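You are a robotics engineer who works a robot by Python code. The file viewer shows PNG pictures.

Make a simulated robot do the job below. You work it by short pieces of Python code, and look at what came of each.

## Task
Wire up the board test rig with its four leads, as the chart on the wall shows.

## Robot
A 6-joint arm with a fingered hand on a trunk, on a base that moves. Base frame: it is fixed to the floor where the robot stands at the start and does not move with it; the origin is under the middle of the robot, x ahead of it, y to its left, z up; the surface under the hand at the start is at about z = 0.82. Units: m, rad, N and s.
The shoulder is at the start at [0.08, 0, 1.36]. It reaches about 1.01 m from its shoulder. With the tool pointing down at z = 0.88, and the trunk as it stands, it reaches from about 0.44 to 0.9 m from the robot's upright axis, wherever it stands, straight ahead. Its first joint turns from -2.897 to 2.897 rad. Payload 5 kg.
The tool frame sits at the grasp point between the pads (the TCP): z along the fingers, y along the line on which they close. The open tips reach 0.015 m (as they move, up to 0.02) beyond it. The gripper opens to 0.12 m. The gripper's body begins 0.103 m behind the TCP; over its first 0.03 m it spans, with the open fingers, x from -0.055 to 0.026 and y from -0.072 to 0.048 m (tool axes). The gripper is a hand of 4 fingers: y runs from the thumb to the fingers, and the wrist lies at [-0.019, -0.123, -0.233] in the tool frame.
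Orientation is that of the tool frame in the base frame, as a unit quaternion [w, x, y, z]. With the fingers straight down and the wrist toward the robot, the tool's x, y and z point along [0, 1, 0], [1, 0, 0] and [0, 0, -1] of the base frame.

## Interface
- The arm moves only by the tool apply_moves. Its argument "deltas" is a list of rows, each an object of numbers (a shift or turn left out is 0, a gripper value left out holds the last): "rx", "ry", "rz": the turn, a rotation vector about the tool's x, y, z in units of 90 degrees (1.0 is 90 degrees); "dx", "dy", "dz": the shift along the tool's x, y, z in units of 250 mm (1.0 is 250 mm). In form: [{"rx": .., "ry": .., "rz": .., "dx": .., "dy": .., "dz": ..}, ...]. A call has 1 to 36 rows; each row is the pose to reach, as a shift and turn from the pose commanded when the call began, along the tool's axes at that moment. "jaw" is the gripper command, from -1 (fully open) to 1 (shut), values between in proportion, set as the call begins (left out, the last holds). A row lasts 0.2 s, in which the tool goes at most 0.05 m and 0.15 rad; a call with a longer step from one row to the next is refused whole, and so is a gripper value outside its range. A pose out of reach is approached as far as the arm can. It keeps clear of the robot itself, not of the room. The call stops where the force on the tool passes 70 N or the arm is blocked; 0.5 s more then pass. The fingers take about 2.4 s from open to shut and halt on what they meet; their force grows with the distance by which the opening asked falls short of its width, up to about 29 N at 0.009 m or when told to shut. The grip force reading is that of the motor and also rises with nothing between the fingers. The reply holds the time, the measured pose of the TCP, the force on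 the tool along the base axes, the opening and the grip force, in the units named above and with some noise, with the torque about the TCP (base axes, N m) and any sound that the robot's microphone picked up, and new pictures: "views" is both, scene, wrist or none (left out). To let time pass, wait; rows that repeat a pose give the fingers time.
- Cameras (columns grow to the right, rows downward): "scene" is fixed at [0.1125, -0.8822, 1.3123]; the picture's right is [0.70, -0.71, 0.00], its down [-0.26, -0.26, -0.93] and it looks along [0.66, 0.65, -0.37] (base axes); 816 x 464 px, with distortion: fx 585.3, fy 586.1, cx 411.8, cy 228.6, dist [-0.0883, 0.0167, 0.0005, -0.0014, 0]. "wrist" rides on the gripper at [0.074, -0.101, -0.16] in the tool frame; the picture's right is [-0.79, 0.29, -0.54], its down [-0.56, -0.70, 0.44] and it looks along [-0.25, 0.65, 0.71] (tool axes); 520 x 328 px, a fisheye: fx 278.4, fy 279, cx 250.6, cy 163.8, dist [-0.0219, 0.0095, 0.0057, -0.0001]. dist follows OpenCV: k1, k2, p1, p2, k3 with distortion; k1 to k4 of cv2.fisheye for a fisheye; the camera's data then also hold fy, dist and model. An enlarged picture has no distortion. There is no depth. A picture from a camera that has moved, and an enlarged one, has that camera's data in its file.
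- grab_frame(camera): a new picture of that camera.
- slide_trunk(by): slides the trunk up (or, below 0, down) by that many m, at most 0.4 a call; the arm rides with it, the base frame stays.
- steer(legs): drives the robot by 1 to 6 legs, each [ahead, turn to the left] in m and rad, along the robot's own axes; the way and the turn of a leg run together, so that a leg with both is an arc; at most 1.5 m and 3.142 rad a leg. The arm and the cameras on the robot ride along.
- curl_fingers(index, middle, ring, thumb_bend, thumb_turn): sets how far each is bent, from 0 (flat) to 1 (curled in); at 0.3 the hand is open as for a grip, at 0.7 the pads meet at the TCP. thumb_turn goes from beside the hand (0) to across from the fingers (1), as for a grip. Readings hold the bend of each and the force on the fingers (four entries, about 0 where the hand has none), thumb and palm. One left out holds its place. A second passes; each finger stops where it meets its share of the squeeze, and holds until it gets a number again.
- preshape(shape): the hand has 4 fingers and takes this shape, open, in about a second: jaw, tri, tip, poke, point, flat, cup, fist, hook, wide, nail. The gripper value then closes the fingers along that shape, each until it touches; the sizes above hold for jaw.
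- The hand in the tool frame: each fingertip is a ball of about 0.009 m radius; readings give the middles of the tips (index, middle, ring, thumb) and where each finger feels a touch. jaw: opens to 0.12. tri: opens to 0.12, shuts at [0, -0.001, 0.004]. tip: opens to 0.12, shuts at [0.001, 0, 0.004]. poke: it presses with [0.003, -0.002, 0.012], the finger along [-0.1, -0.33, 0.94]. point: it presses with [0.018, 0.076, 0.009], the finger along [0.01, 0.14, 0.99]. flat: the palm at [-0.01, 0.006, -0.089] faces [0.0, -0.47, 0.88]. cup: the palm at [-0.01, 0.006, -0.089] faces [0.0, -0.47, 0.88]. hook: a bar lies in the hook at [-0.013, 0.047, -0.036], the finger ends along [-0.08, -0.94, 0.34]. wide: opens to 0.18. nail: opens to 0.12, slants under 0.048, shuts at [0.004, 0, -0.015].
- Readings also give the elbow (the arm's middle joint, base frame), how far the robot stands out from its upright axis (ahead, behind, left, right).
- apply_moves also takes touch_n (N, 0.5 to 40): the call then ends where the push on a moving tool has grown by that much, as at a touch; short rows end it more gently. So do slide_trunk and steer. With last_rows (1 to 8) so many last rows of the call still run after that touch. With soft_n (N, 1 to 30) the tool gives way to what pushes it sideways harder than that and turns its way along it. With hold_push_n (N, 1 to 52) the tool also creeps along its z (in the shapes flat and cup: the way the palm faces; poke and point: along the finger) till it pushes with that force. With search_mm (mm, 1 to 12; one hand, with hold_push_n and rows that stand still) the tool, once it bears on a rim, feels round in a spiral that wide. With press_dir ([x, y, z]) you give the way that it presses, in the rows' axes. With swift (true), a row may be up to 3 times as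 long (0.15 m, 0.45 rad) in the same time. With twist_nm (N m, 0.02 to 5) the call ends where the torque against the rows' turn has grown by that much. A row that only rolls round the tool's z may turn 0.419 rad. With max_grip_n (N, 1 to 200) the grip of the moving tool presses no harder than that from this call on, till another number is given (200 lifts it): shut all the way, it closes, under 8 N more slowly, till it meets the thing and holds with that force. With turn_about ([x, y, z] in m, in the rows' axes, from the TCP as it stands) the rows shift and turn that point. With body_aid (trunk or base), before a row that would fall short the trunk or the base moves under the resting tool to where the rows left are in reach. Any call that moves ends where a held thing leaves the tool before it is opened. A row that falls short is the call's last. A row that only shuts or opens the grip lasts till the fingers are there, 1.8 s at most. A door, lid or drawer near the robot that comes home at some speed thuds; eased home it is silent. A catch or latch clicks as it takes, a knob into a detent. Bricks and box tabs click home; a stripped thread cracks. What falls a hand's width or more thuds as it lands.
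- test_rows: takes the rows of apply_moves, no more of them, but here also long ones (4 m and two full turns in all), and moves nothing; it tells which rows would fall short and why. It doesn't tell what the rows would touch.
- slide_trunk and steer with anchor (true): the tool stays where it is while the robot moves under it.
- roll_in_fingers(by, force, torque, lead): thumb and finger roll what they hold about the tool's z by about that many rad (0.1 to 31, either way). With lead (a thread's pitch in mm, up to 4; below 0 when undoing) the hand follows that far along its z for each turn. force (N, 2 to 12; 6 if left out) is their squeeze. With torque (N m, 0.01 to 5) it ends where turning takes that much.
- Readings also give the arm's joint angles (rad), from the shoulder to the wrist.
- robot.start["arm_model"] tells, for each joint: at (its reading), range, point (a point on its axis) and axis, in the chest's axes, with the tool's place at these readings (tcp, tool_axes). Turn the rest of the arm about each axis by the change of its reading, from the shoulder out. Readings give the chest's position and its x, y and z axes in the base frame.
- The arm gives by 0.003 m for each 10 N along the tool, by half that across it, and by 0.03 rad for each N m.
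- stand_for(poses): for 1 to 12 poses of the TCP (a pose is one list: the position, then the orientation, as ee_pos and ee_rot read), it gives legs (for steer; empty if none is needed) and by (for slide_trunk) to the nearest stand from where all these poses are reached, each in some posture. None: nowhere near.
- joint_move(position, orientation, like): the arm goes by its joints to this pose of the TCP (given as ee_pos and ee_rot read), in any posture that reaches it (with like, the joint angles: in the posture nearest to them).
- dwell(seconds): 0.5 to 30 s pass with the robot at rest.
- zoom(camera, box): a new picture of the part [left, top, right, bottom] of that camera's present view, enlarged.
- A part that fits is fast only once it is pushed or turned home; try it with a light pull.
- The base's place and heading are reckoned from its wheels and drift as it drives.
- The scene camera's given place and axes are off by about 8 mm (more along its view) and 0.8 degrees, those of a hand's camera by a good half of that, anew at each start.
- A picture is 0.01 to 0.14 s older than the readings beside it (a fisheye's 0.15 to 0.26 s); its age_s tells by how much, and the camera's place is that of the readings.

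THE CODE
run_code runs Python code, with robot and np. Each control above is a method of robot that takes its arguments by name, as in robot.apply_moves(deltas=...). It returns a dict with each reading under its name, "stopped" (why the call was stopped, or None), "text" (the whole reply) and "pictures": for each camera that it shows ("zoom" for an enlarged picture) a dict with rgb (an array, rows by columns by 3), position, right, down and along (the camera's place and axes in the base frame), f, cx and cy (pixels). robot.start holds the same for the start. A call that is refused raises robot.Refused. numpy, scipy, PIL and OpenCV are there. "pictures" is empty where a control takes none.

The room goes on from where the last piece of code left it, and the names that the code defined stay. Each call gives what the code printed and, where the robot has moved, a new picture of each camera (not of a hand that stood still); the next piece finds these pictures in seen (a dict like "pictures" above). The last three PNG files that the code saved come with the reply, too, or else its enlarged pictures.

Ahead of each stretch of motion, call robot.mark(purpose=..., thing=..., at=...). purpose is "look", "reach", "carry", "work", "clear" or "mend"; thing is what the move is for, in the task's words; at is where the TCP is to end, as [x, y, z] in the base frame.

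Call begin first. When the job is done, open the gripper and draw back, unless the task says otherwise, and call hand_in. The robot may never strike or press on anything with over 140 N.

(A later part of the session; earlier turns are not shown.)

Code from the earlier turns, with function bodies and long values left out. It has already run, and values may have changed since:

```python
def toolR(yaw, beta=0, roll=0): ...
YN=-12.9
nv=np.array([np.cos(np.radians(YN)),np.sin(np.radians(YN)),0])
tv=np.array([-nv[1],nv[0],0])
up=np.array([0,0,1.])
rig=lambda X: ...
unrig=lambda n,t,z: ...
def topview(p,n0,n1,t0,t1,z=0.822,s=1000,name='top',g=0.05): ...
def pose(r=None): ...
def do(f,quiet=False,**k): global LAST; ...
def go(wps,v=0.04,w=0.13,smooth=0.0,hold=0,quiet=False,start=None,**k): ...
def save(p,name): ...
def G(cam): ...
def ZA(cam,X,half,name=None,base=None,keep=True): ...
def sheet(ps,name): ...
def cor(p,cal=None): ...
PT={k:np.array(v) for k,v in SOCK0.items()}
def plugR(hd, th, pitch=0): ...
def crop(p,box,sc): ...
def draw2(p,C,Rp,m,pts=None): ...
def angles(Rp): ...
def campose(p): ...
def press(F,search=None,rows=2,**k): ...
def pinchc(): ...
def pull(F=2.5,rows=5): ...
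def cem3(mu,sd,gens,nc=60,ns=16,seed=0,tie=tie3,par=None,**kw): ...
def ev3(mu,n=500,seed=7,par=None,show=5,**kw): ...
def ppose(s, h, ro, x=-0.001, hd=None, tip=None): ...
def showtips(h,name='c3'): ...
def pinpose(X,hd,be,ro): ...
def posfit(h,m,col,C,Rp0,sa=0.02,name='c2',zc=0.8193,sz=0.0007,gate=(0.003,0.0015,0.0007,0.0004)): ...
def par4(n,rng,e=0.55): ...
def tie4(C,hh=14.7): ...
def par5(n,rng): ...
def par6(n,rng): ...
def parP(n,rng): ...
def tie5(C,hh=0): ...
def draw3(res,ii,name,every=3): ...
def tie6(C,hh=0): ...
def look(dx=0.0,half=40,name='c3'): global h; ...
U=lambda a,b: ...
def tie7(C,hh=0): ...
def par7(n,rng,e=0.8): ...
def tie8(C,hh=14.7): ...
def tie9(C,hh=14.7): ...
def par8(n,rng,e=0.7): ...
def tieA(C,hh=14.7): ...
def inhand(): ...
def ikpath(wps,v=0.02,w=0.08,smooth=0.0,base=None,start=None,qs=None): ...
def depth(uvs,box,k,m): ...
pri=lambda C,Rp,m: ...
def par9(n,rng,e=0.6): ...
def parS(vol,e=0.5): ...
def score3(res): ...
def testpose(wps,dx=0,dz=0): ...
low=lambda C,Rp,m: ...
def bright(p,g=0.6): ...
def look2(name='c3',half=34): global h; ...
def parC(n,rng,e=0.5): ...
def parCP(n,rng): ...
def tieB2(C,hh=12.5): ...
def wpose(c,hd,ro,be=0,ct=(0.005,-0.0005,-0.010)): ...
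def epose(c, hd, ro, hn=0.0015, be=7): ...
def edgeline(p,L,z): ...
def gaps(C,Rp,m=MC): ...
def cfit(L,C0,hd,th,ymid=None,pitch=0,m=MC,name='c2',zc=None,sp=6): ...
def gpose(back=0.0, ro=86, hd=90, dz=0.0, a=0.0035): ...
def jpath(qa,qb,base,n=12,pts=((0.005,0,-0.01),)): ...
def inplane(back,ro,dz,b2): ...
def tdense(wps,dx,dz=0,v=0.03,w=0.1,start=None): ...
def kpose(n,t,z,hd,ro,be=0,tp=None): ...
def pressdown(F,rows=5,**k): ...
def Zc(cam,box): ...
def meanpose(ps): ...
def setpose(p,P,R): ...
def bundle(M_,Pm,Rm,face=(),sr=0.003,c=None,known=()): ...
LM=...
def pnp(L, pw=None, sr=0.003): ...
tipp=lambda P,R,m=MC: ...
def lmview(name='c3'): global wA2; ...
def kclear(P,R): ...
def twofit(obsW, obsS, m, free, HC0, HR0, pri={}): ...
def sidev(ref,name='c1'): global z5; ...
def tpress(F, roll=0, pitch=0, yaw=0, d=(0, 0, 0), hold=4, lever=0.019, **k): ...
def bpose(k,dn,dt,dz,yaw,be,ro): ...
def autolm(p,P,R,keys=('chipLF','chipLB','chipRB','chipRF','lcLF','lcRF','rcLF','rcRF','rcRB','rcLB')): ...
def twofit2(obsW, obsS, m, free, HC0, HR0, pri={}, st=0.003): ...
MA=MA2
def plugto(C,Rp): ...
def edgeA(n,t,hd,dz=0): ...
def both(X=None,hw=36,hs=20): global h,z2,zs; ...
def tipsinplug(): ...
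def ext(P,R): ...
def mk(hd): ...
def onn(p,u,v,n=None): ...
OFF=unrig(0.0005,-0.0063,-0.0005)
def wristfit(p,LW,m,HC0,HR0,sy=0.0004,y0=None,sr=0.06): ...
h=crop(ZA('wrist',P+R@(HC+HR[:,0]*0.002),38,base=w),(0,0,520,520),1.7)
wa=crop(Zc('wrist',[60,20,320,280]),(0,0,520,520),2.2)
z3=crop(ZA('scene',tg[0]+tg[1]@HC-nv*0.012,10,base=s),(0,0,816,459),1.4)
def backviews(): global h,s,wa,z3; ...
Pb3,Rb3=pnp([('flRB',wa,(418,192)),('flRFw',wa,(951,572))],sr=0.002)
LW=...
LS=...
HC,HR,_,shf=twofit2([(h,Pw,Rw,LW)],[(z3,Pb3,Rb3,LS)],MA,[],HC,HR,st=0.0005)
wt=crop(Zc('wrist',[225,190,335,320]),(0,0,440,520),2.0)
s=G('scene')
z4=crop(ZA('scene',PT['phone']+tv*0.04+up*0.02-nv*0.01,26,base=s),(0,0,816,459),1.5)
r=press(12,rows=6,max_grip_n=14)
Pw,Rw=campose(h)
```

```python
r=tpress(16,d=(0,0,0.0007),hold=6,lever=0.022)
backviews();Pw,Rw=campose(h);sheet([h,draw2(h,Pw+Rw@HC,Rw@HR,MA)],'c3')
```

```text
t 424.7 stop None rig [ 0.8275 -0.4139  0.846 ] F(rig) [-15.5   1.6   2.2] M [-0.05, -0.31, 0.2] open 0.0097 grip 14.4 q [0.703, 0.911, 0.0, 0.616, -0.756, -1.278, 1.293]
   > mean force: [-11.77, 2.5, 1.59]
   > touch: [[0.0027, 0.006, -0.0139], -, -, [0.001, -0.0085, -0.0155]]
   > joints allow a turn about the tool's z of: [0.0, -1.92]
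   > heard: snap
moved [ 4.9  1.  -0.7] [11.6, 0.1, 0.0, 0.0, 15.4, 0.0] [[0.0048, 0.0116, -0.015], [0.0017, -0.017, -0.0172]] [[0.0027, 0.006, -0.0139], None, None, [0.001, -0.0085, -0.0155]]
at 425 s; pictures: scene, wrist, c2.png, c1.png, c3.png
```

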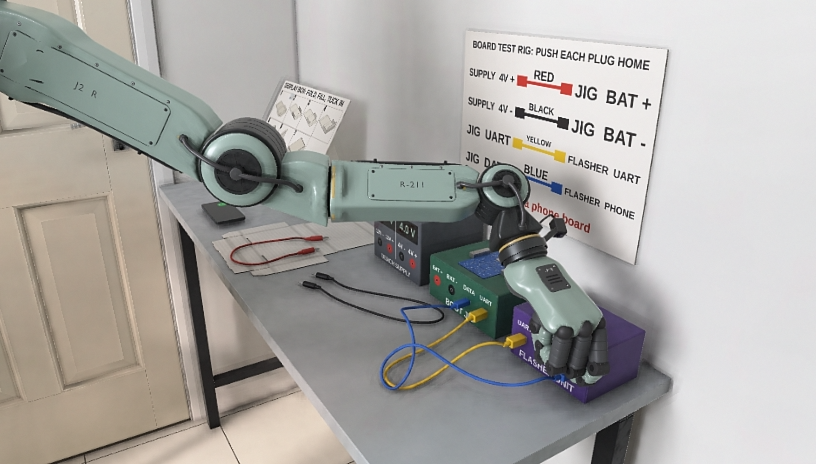

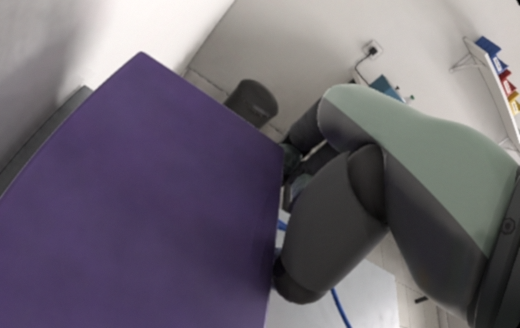

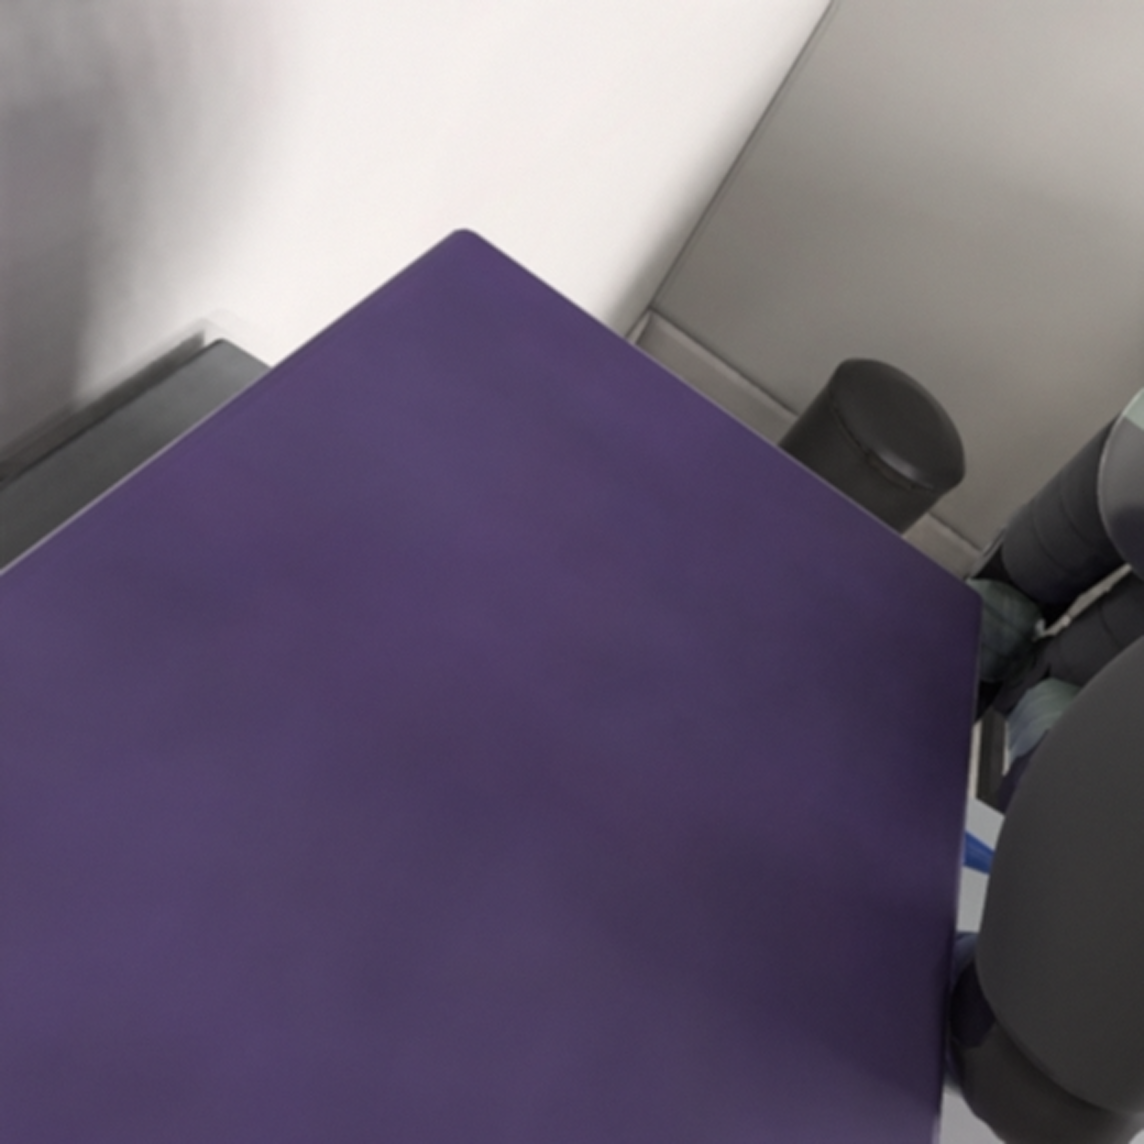

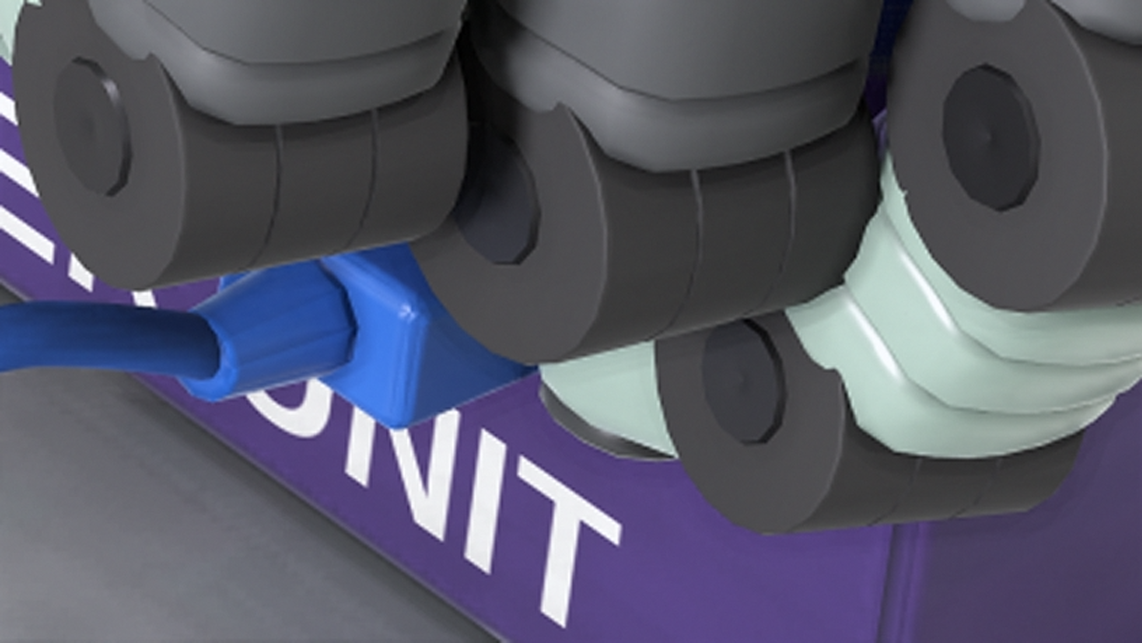

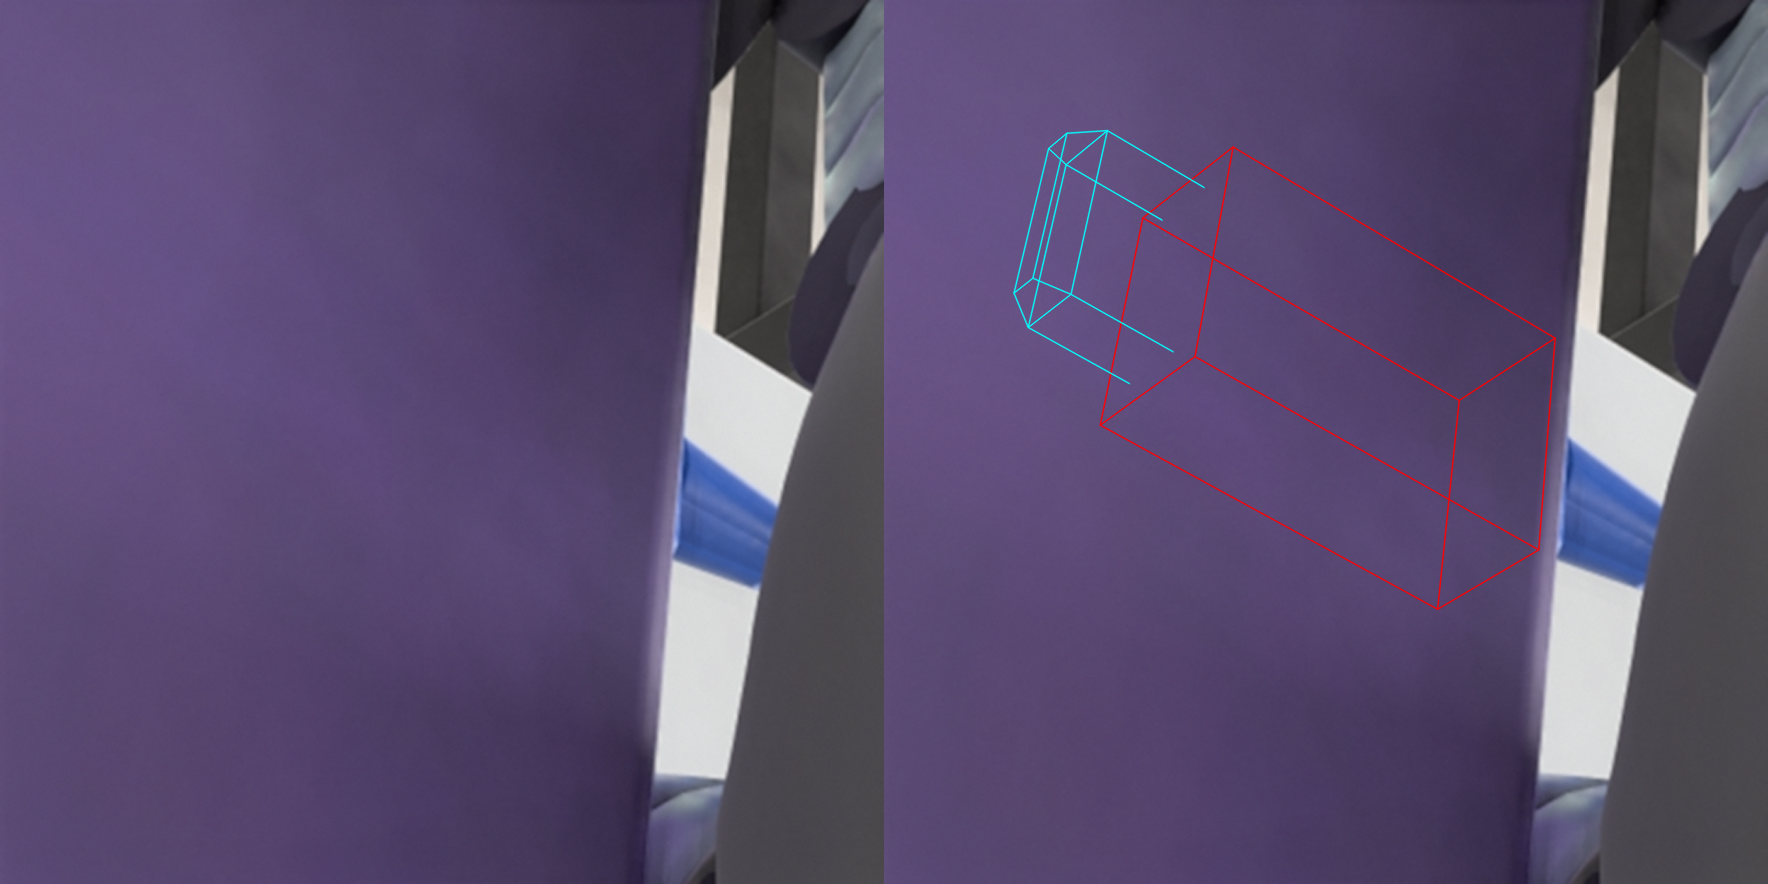

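```python
r=pull(2.5,rows=8)
backviews()
```

```text
t 426.5 stop None rig [ 0.8223 -0.4145  0.8468] F(rig) [ 3.8  0.  -1.3] M [0.03, 0.05, 0.03] open 0.0091 grip 14.3 q [0.705, 0.873, 0.0, 0.698, -0.747, -1.307, 1.258]
   > mean force: [1.2, -0.55, -0.65]
   > touch: [[0.0041, 0.0055, -0.015], -, -, [0.0044, -0.0098, -0.0169]]
   > joints allow a turn about the tool's z of: [0.175, -1.92]
moved [-5.2 -0.6  0.8] [[0.0048, 0.0116, -0.015], [0.0047, -0.0165, -0.0168]]
at 427 s; pictures: scene, wrist, c3.png, c2.png, c1.png
```

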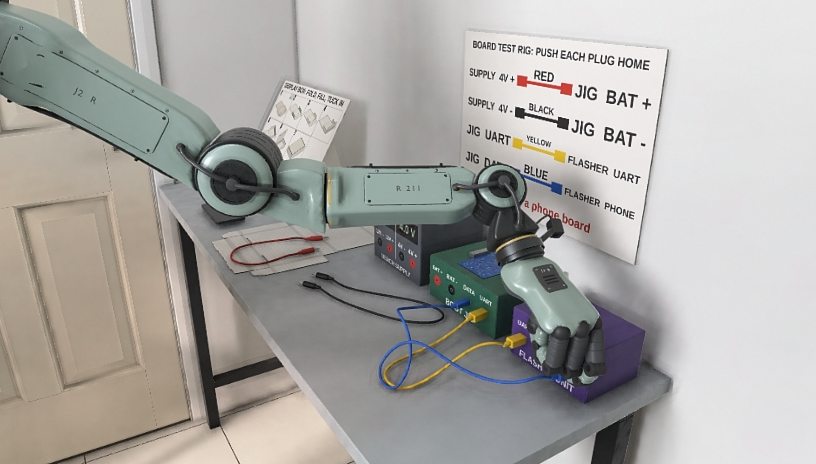

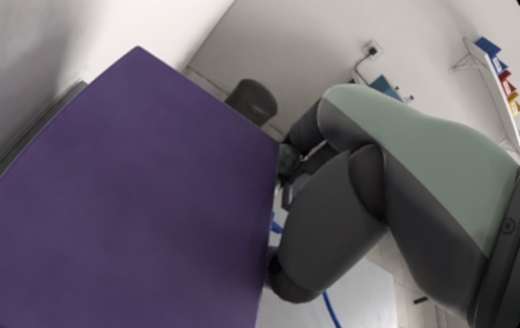

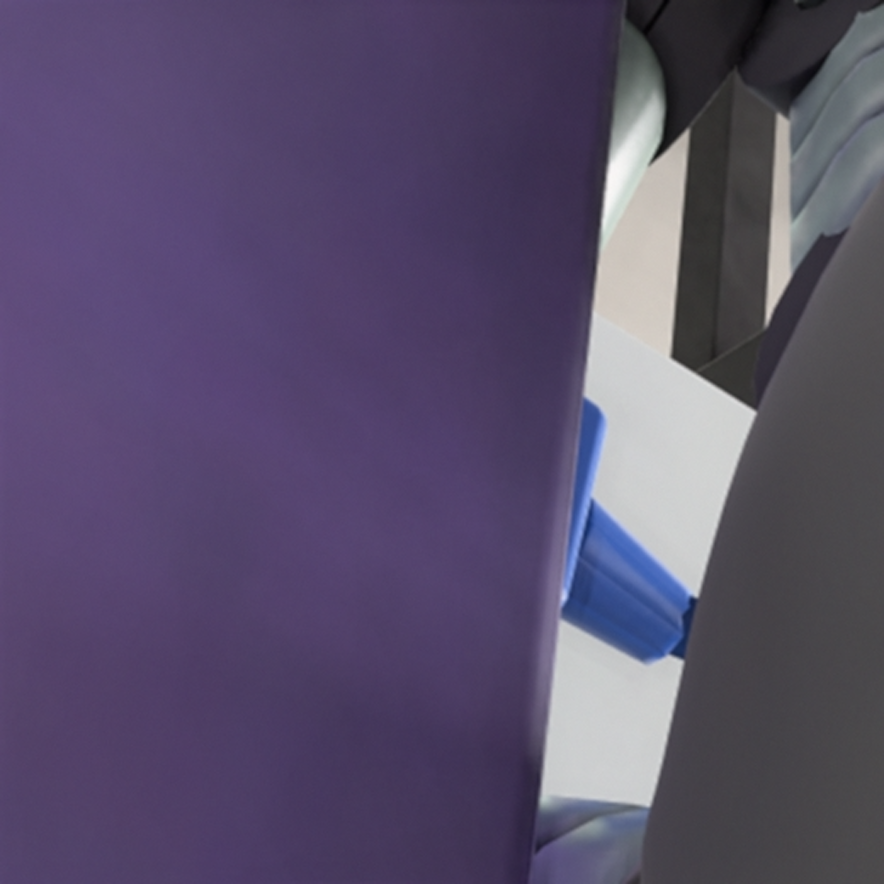

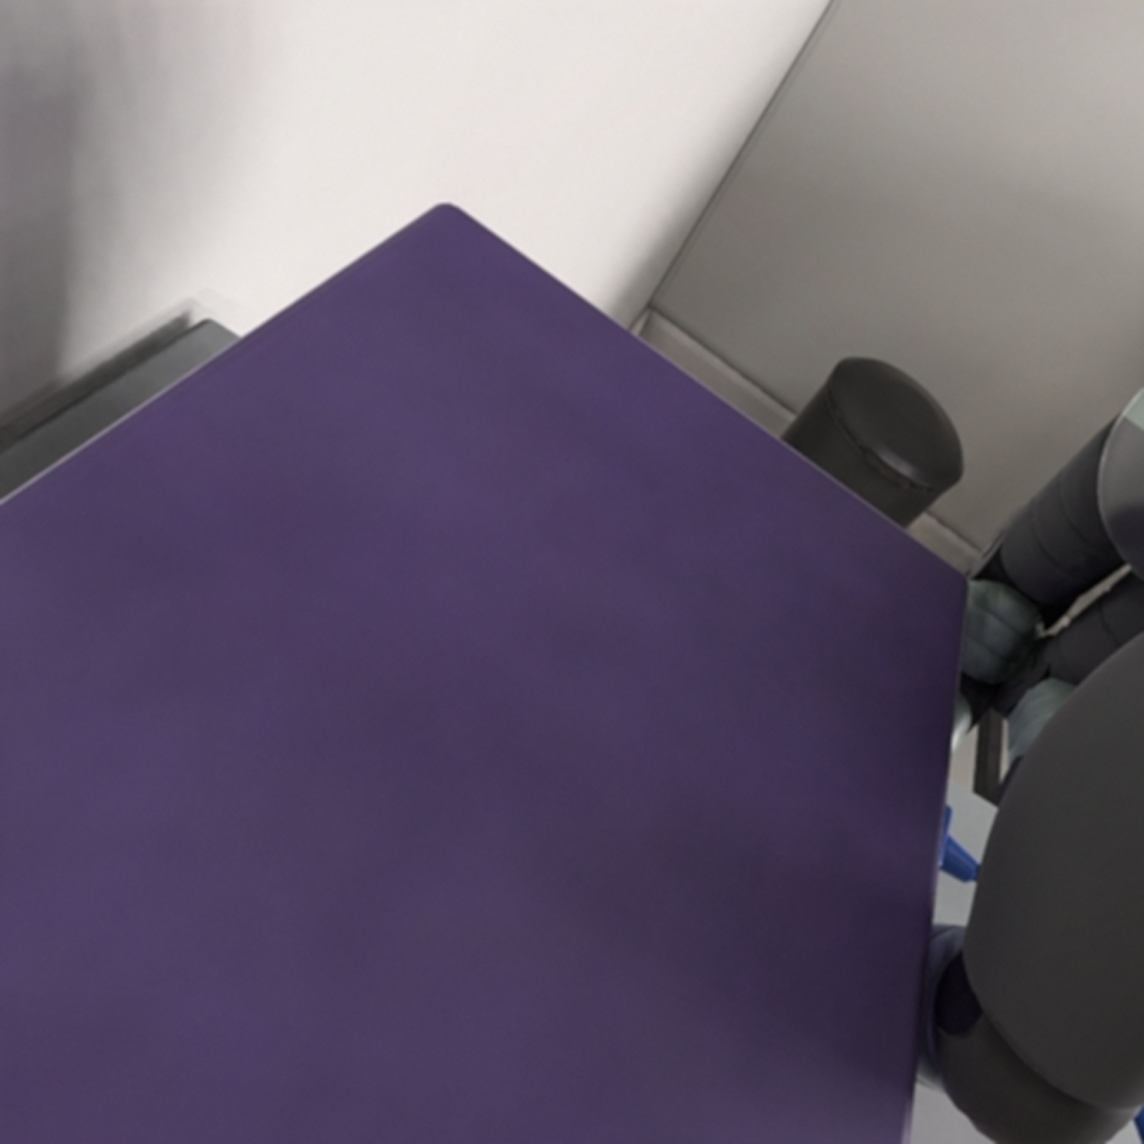

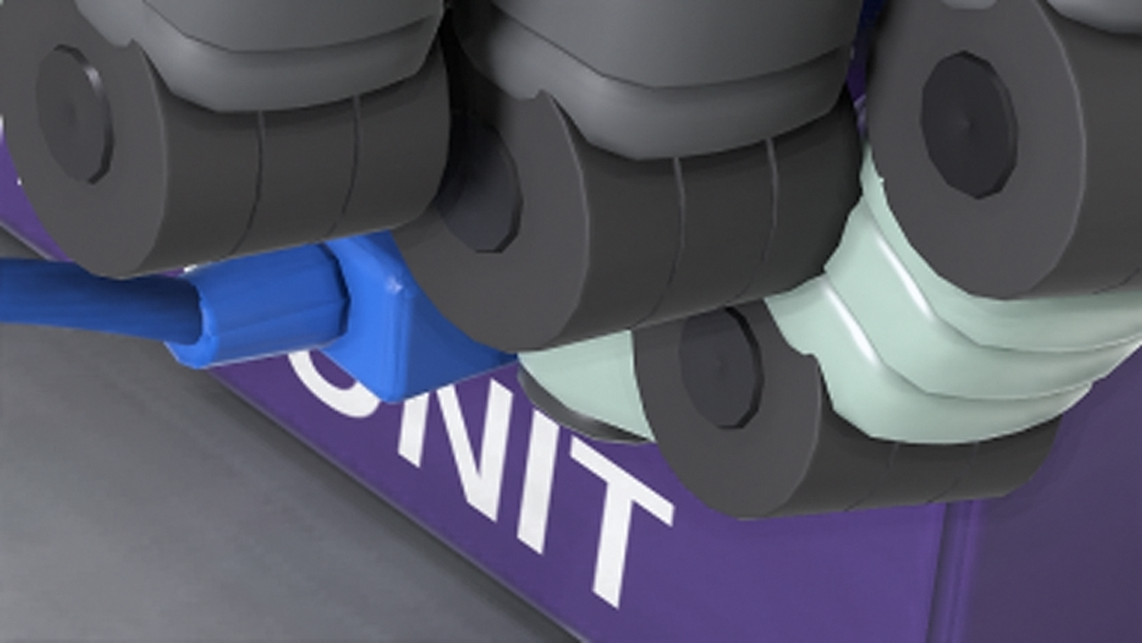

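```python
Pb3,Rb3=pnp([('flRB',wa,(446,203)),('flRFw',wa,(967,576))],sr=0.002)
Pw,Rw=campose(h)
LW=[('c',(-1,1,-1),(603,414),0.0002),('c',(-1,-1,-1),(563,603),0.0004),('boot',1,(670,632),0.0005)]
LS=[('c',(-1,1,1),(391,402),0.0002),('c',(-1,1,-1),(399,286),0.0003),('e',(0,1,1),(515,354),0.0002),('boot',1,(188,322),0.0006)]
HC,HR,_,shf=twofit2([(h,Pw,Rw,LW)],[(z3,Pb3,Rb3,LS)],MA,[],HC,HR,st=0.0005)
inhand();tipsinplug();print('tip now',tipp(Pb3,Rb3,MA),angles(Rb3@HR),'slot',rig(PT['phone']),'shift',rig(shf),'centre',rig(Pb3+Rb3@HC))
save(draw2(z3,Pb3+shf+Rb3@HC,Rb3@HR,MA),'c1')
```

```text
off(rig) mm [-1.84 -6.49 -0.14] rot [ 0.   -0.07 -0.05] sd [0.25 0.43 0.33] res [ 0.4 -0.5 -0.4  0.5]
{} sd [0.32 0.47 0.53] [1.8 1.6 1.5] shift [-0.1  0.1 -0. ] res [ 0.2  0.3  0.5  0.4 -1.1 -0.9 -0.4 -0.6  0.7 -0.1  0.5 -0.2  0.4 -0.2  0.3 -0.1]
HC [  3.7  -2.7 -13.2] in-hand yaw(left) -1.6 lean -2.8 alpha 98.5
ball [ 1.6 13.9 -3.9] touch [ 0.7  7.9 -3. ]
ball [  0.8 -14.2  -1.5] touch [ 0.7 -7.6 -2.6]
tip now [ 0.8481 -0.4182  0.8581] yaw(rig) -5.4 pitch 1.4 left side up -0.7 slot [ 0.8393 -0.4183  0.8572] shift [-0.0001  0.0001 -0.    ] centre [ 0.8262 -0.4161  0.8575]
at 427 s; pictures: c1.png
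```

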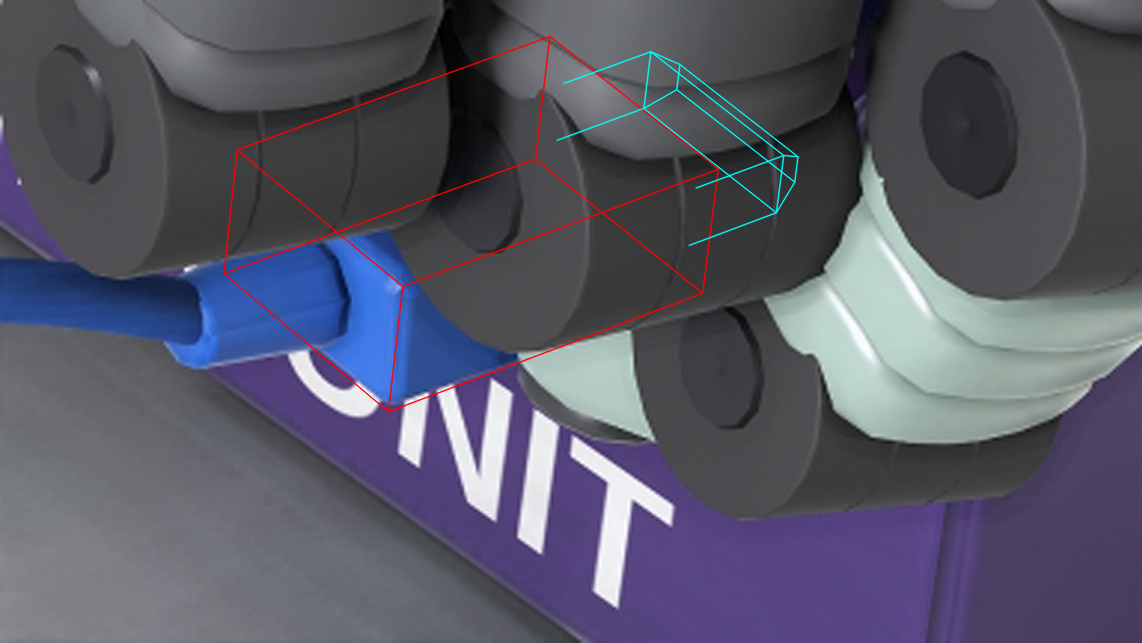

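```python
r=press(4,rows=4)
robot.mark(purpose='clear',thing='big blue plug in FLASHER PHONE',at=[float(x) for x in pose()[0]+unrig(-0.03,0,0.05)])
P,R=pose()
r=do(robot.apply_moves,deltas=[{}]*3,jaw=0.66)
print(r['finger forces'],r['fingertips'][::3])
W0=[(P+unrig(-0.004,0,0.022),R),(P+unrig(-0.035,0.01,0.055),toolR(YN+0,5,-4))]
r=go(W0,v=0.012,w=0.06,smooth=0.7);cur=W0[-1]
s=G('scene');z4=crop(ZA('scene',PT['phone']-nv*0.012,18,base=s),(0,0,816,459),1.4);save(z4,'c1')
topview(cor(s),0.52,0.86,-0.48,0.32,s=1500,name='top')
```

```text
t 427.5 stop None rig [ 0.8249 -0.4149  0.8478] F(rig) [-6.1  1.9 -0.5] M [-0.06, -0.08, 0.12] open 0.0091 grip 14.4 q [0.703, 0.89, 0.0, 0.661, -0.752, -1.297, 1.274]
   > mean force: [-1.53, 2.18, -0.58]
   > touch: [[0.0036, 0.0057, -0.014], -, -, [0.0032, -0.0103, -0.0151]]
   > joints allow a turn about the tool's z of: [0.175, -1.92]
moved [ 2.6 -0.4  1. ] [13.0, 0.1, 0.0, 0.0, 14.6, 0.1] [[0.0048, 0.0116, -0.015], [0.0028, -0.0167, -0.0168]]
t 429.9 stop None rig [ 0.8247 -0.4148  0.8478] F(rig) [0. 0. 1.] M [-0.01, -0.05, 0.0] open 0.0231 grip 0.0 q [0.705, 0.883, 0.0, 0.677, -0.75, -1.3, 1.269]
   > mean force: [-0.62, 0.31, 0.42]
   > touch: [-, -, -, [0.0104, -0.0557, -0.0601]]
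   > joints allow a turn about the tool's z of: [0.175, -1.92]
[0.0, 0.0, 0.1, 0.0, 0.4, 0.1] [[0.005, 0.0173, -0.0143], [0.0028, -0.0242, -0.0175]]
t 432.0 stop None rig [ 0.791  -0.4044  0.9027] F(rig) [ 0.1  0.2 -1. ] M [0.01, 0.0, -0.01] open 0.0218 grip 0.1 q [0.766, 0.689, 0.0, 1.237, -0.559, -1.464, 0.986]
   > joints allow a turn about the tool's z of: [0.873, -2.269]
at 432 s; pictures: scene, wrist, c1.png, top.png
```

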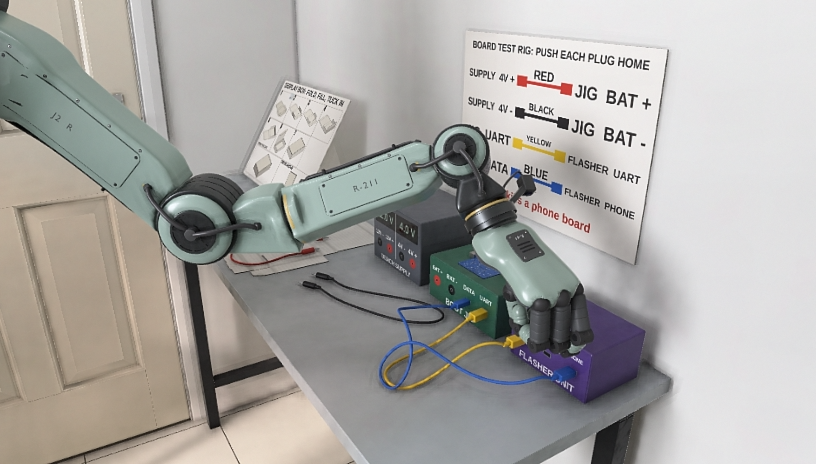

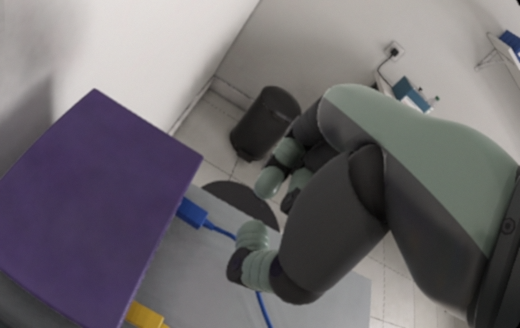

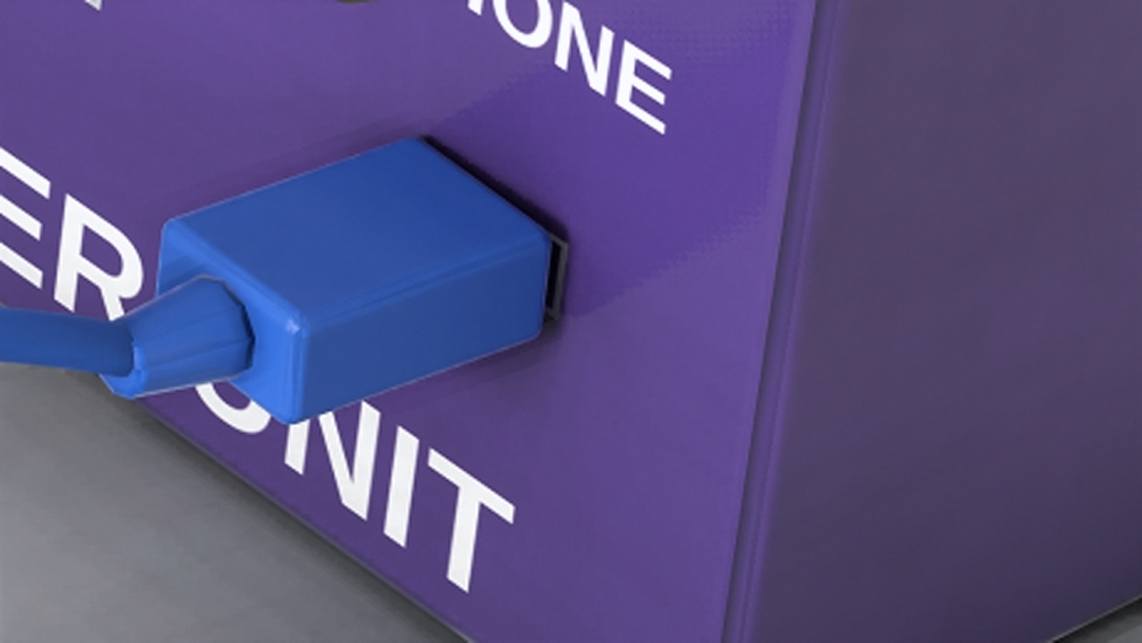

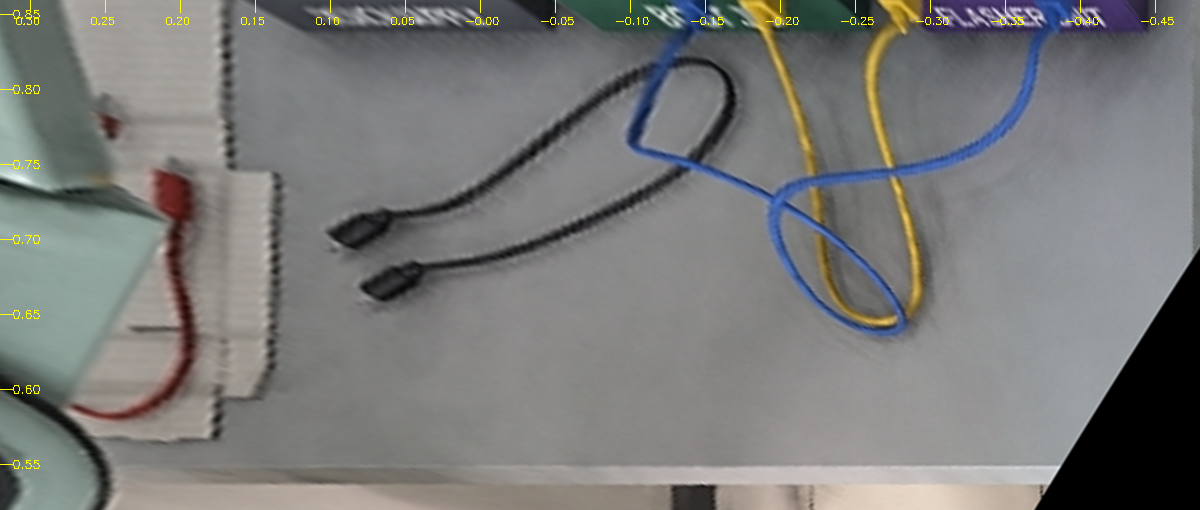

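```python
z4=crop(ZA('scene',PT['phone']-nv*0.012,12,base=s),(0,0,816,459),1.6);save(z4,'c1')
w=G('wrist');h=crop(ZA('wrist',PT['phone']-nv*0.016-OFF,30,base=w),(0,0,520,520),1.7);save(h,'c3')
wa=crop(Zc('wrist',[20,40,260,280]),(0,0,520,520),2.2);save(wa,'c2')
```

```text
at 432 s; pictures: c1.png, c3.png, c2.png
```

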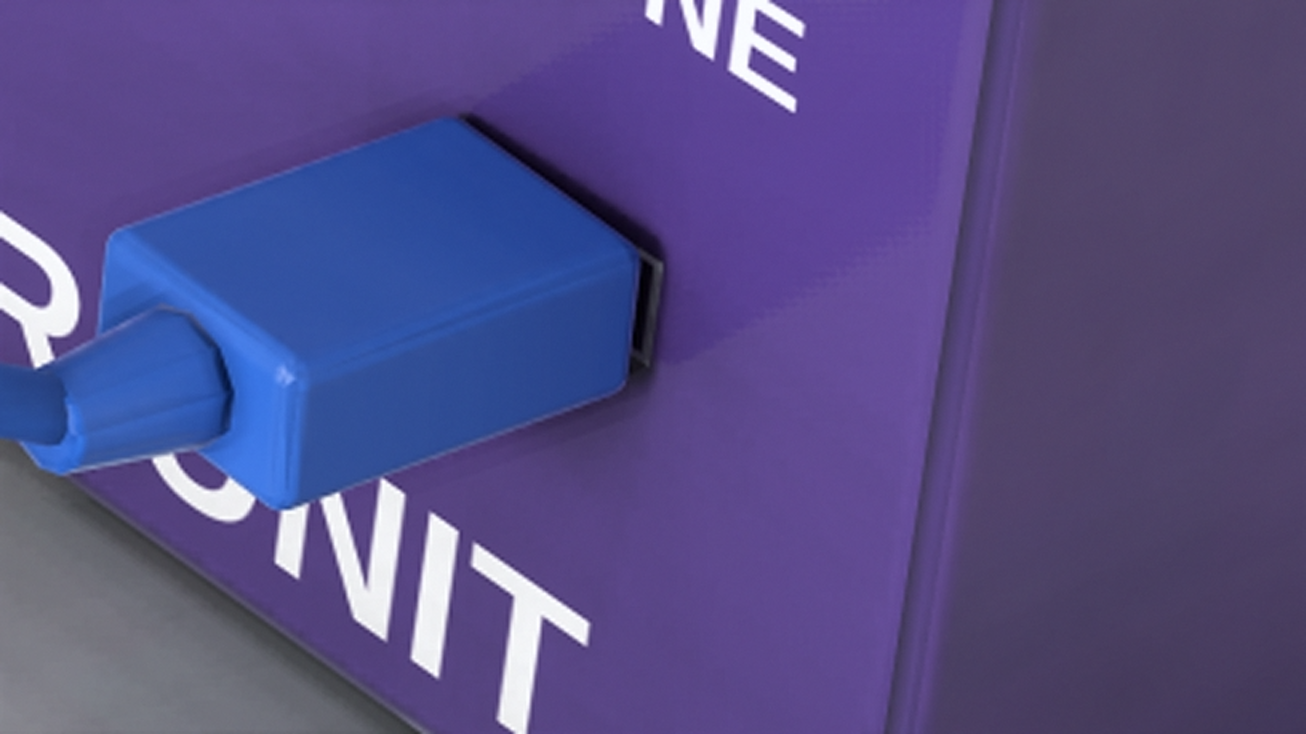

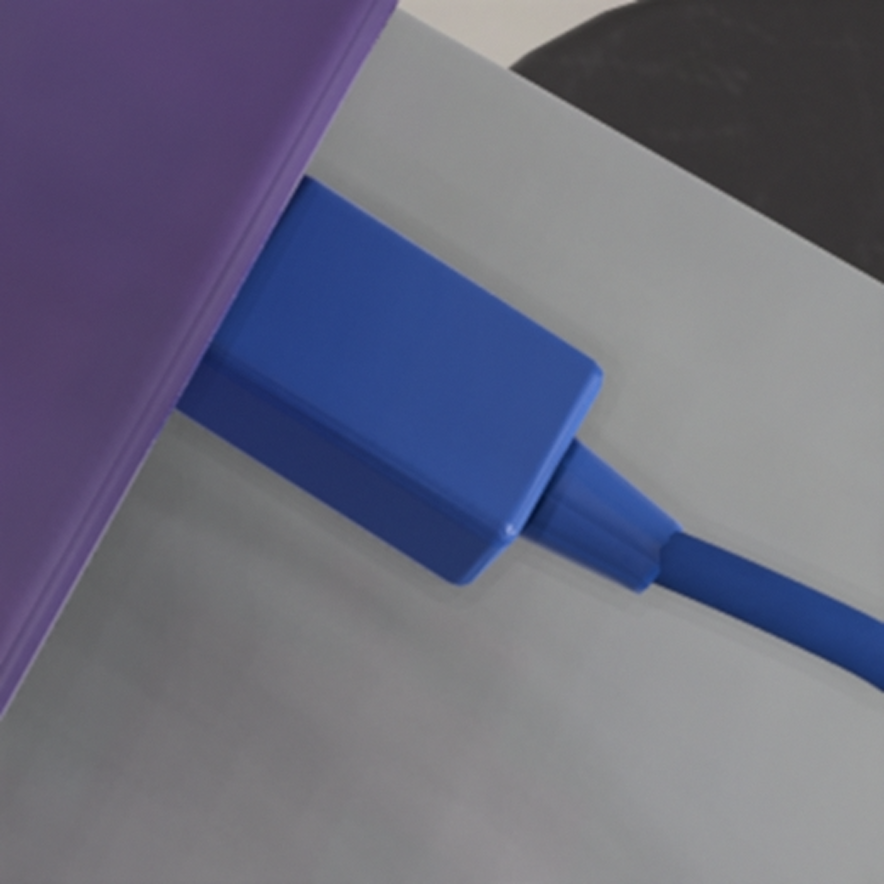

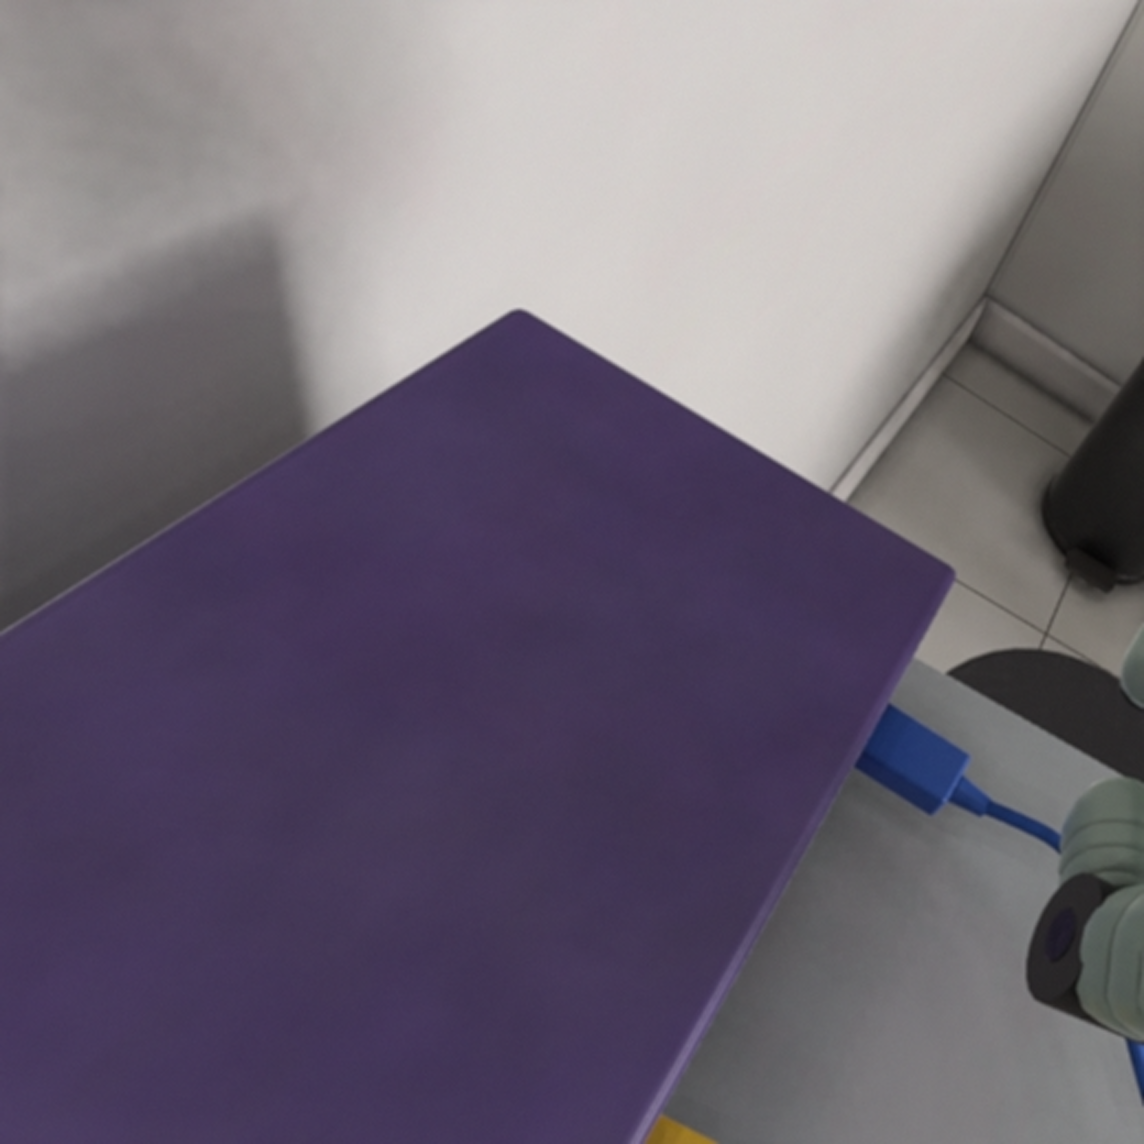

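```python
Pb3,Rb3=pnp([('flRB',wa,(520,309)),('flRFw',wa,(954,572))],sr=0.002)
hT=setpose(h,Pb3,Rb3)
LW=[('c',(-1,1,-1),(600,369),0.0002),('c',(-1,-1,-1),(510,531),0.0003),('c',(-1,-1,1),(460,582),0.0002),('e',(0,1,-1),(312,177),0.0002),('e',(0,-1,1),(180,407),0.0002),('boot',1,(661,562),0.0005)]
LS=[('c',(-1,1,1),(285,508),0.0002),('c',(-1,1,-1),(290,372),0.0004),('c',(-1,-1,-1),(112,233),0.0002),('c',(1,-1,-1),(456,118),0.0002),('c',(1,1,-1),(636,252),0.0002),('c',(1,1,1),(625,385),0.0002)]
C0=PT['phone']-nv*0.013
ca,ra,_,shf=twofit2([(hT,np.zeros(3),np.eye(3),LW)],[(z4,np.zeros(3),np.eye(3),LS)],MA,[],C0,plugR(YN,-90),st=0.0004)
print('centre',rig(ca+shf),angles(ra),'tip',rig(ca+shf+ra[:,0]*(MA['L']/2+MA['sL'])),'front',rig(ca+shf+ra[:,0]*MA['L']/2),'slot',rig(PT['phone']))
for uv in ((663,263),(651,366)): print(rig(onn(z4,*uv)))
print(rig(onn(z4,589,624)),rig(LM['flT']))
save(draw2(z4,ca+shf,ra,MA),'c1')
```

```text
off(rig) mm [-1.1  -6.86 -0.13] rot [-0.    0.16  0.17] sd [0.2  0.51 0.58] res [-1.   1.6  1.  -1.7]
{} sd [0.16 0.2  0.36] [0.9 0.5 0.3] shift [-0.3  0.4 -0.1] res [ 0.9 -0.5 -1.   1.5  0.1  0.6  0.5 -0.4 -0.4 -0.9 -0.7  0.1  1.   0.1  0.5  0.2 -0.5 -0.4  1.1 -0.1 -0.3  0.2 -0.6  1.  -0.2]
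centre [ 0.8258 -0.4173  0.8576] yaw(rig) -4.5 pitch -0.4 left side up 1.2 tip [ 0.8477 -0.419   0.8574] front [ 0.8385 -0.4183  0.8575] slot [ 0.8393 -0.4183  0.8572]
[ 0.8393 -0.4257  0.8607]
[ 0.8393 -0.4259  0.8539]
[ 0.8393 -0.4241  0.8355] [ 0.8393 -0.4241  0.8346]
at 432 s; pictures: c1.png
```

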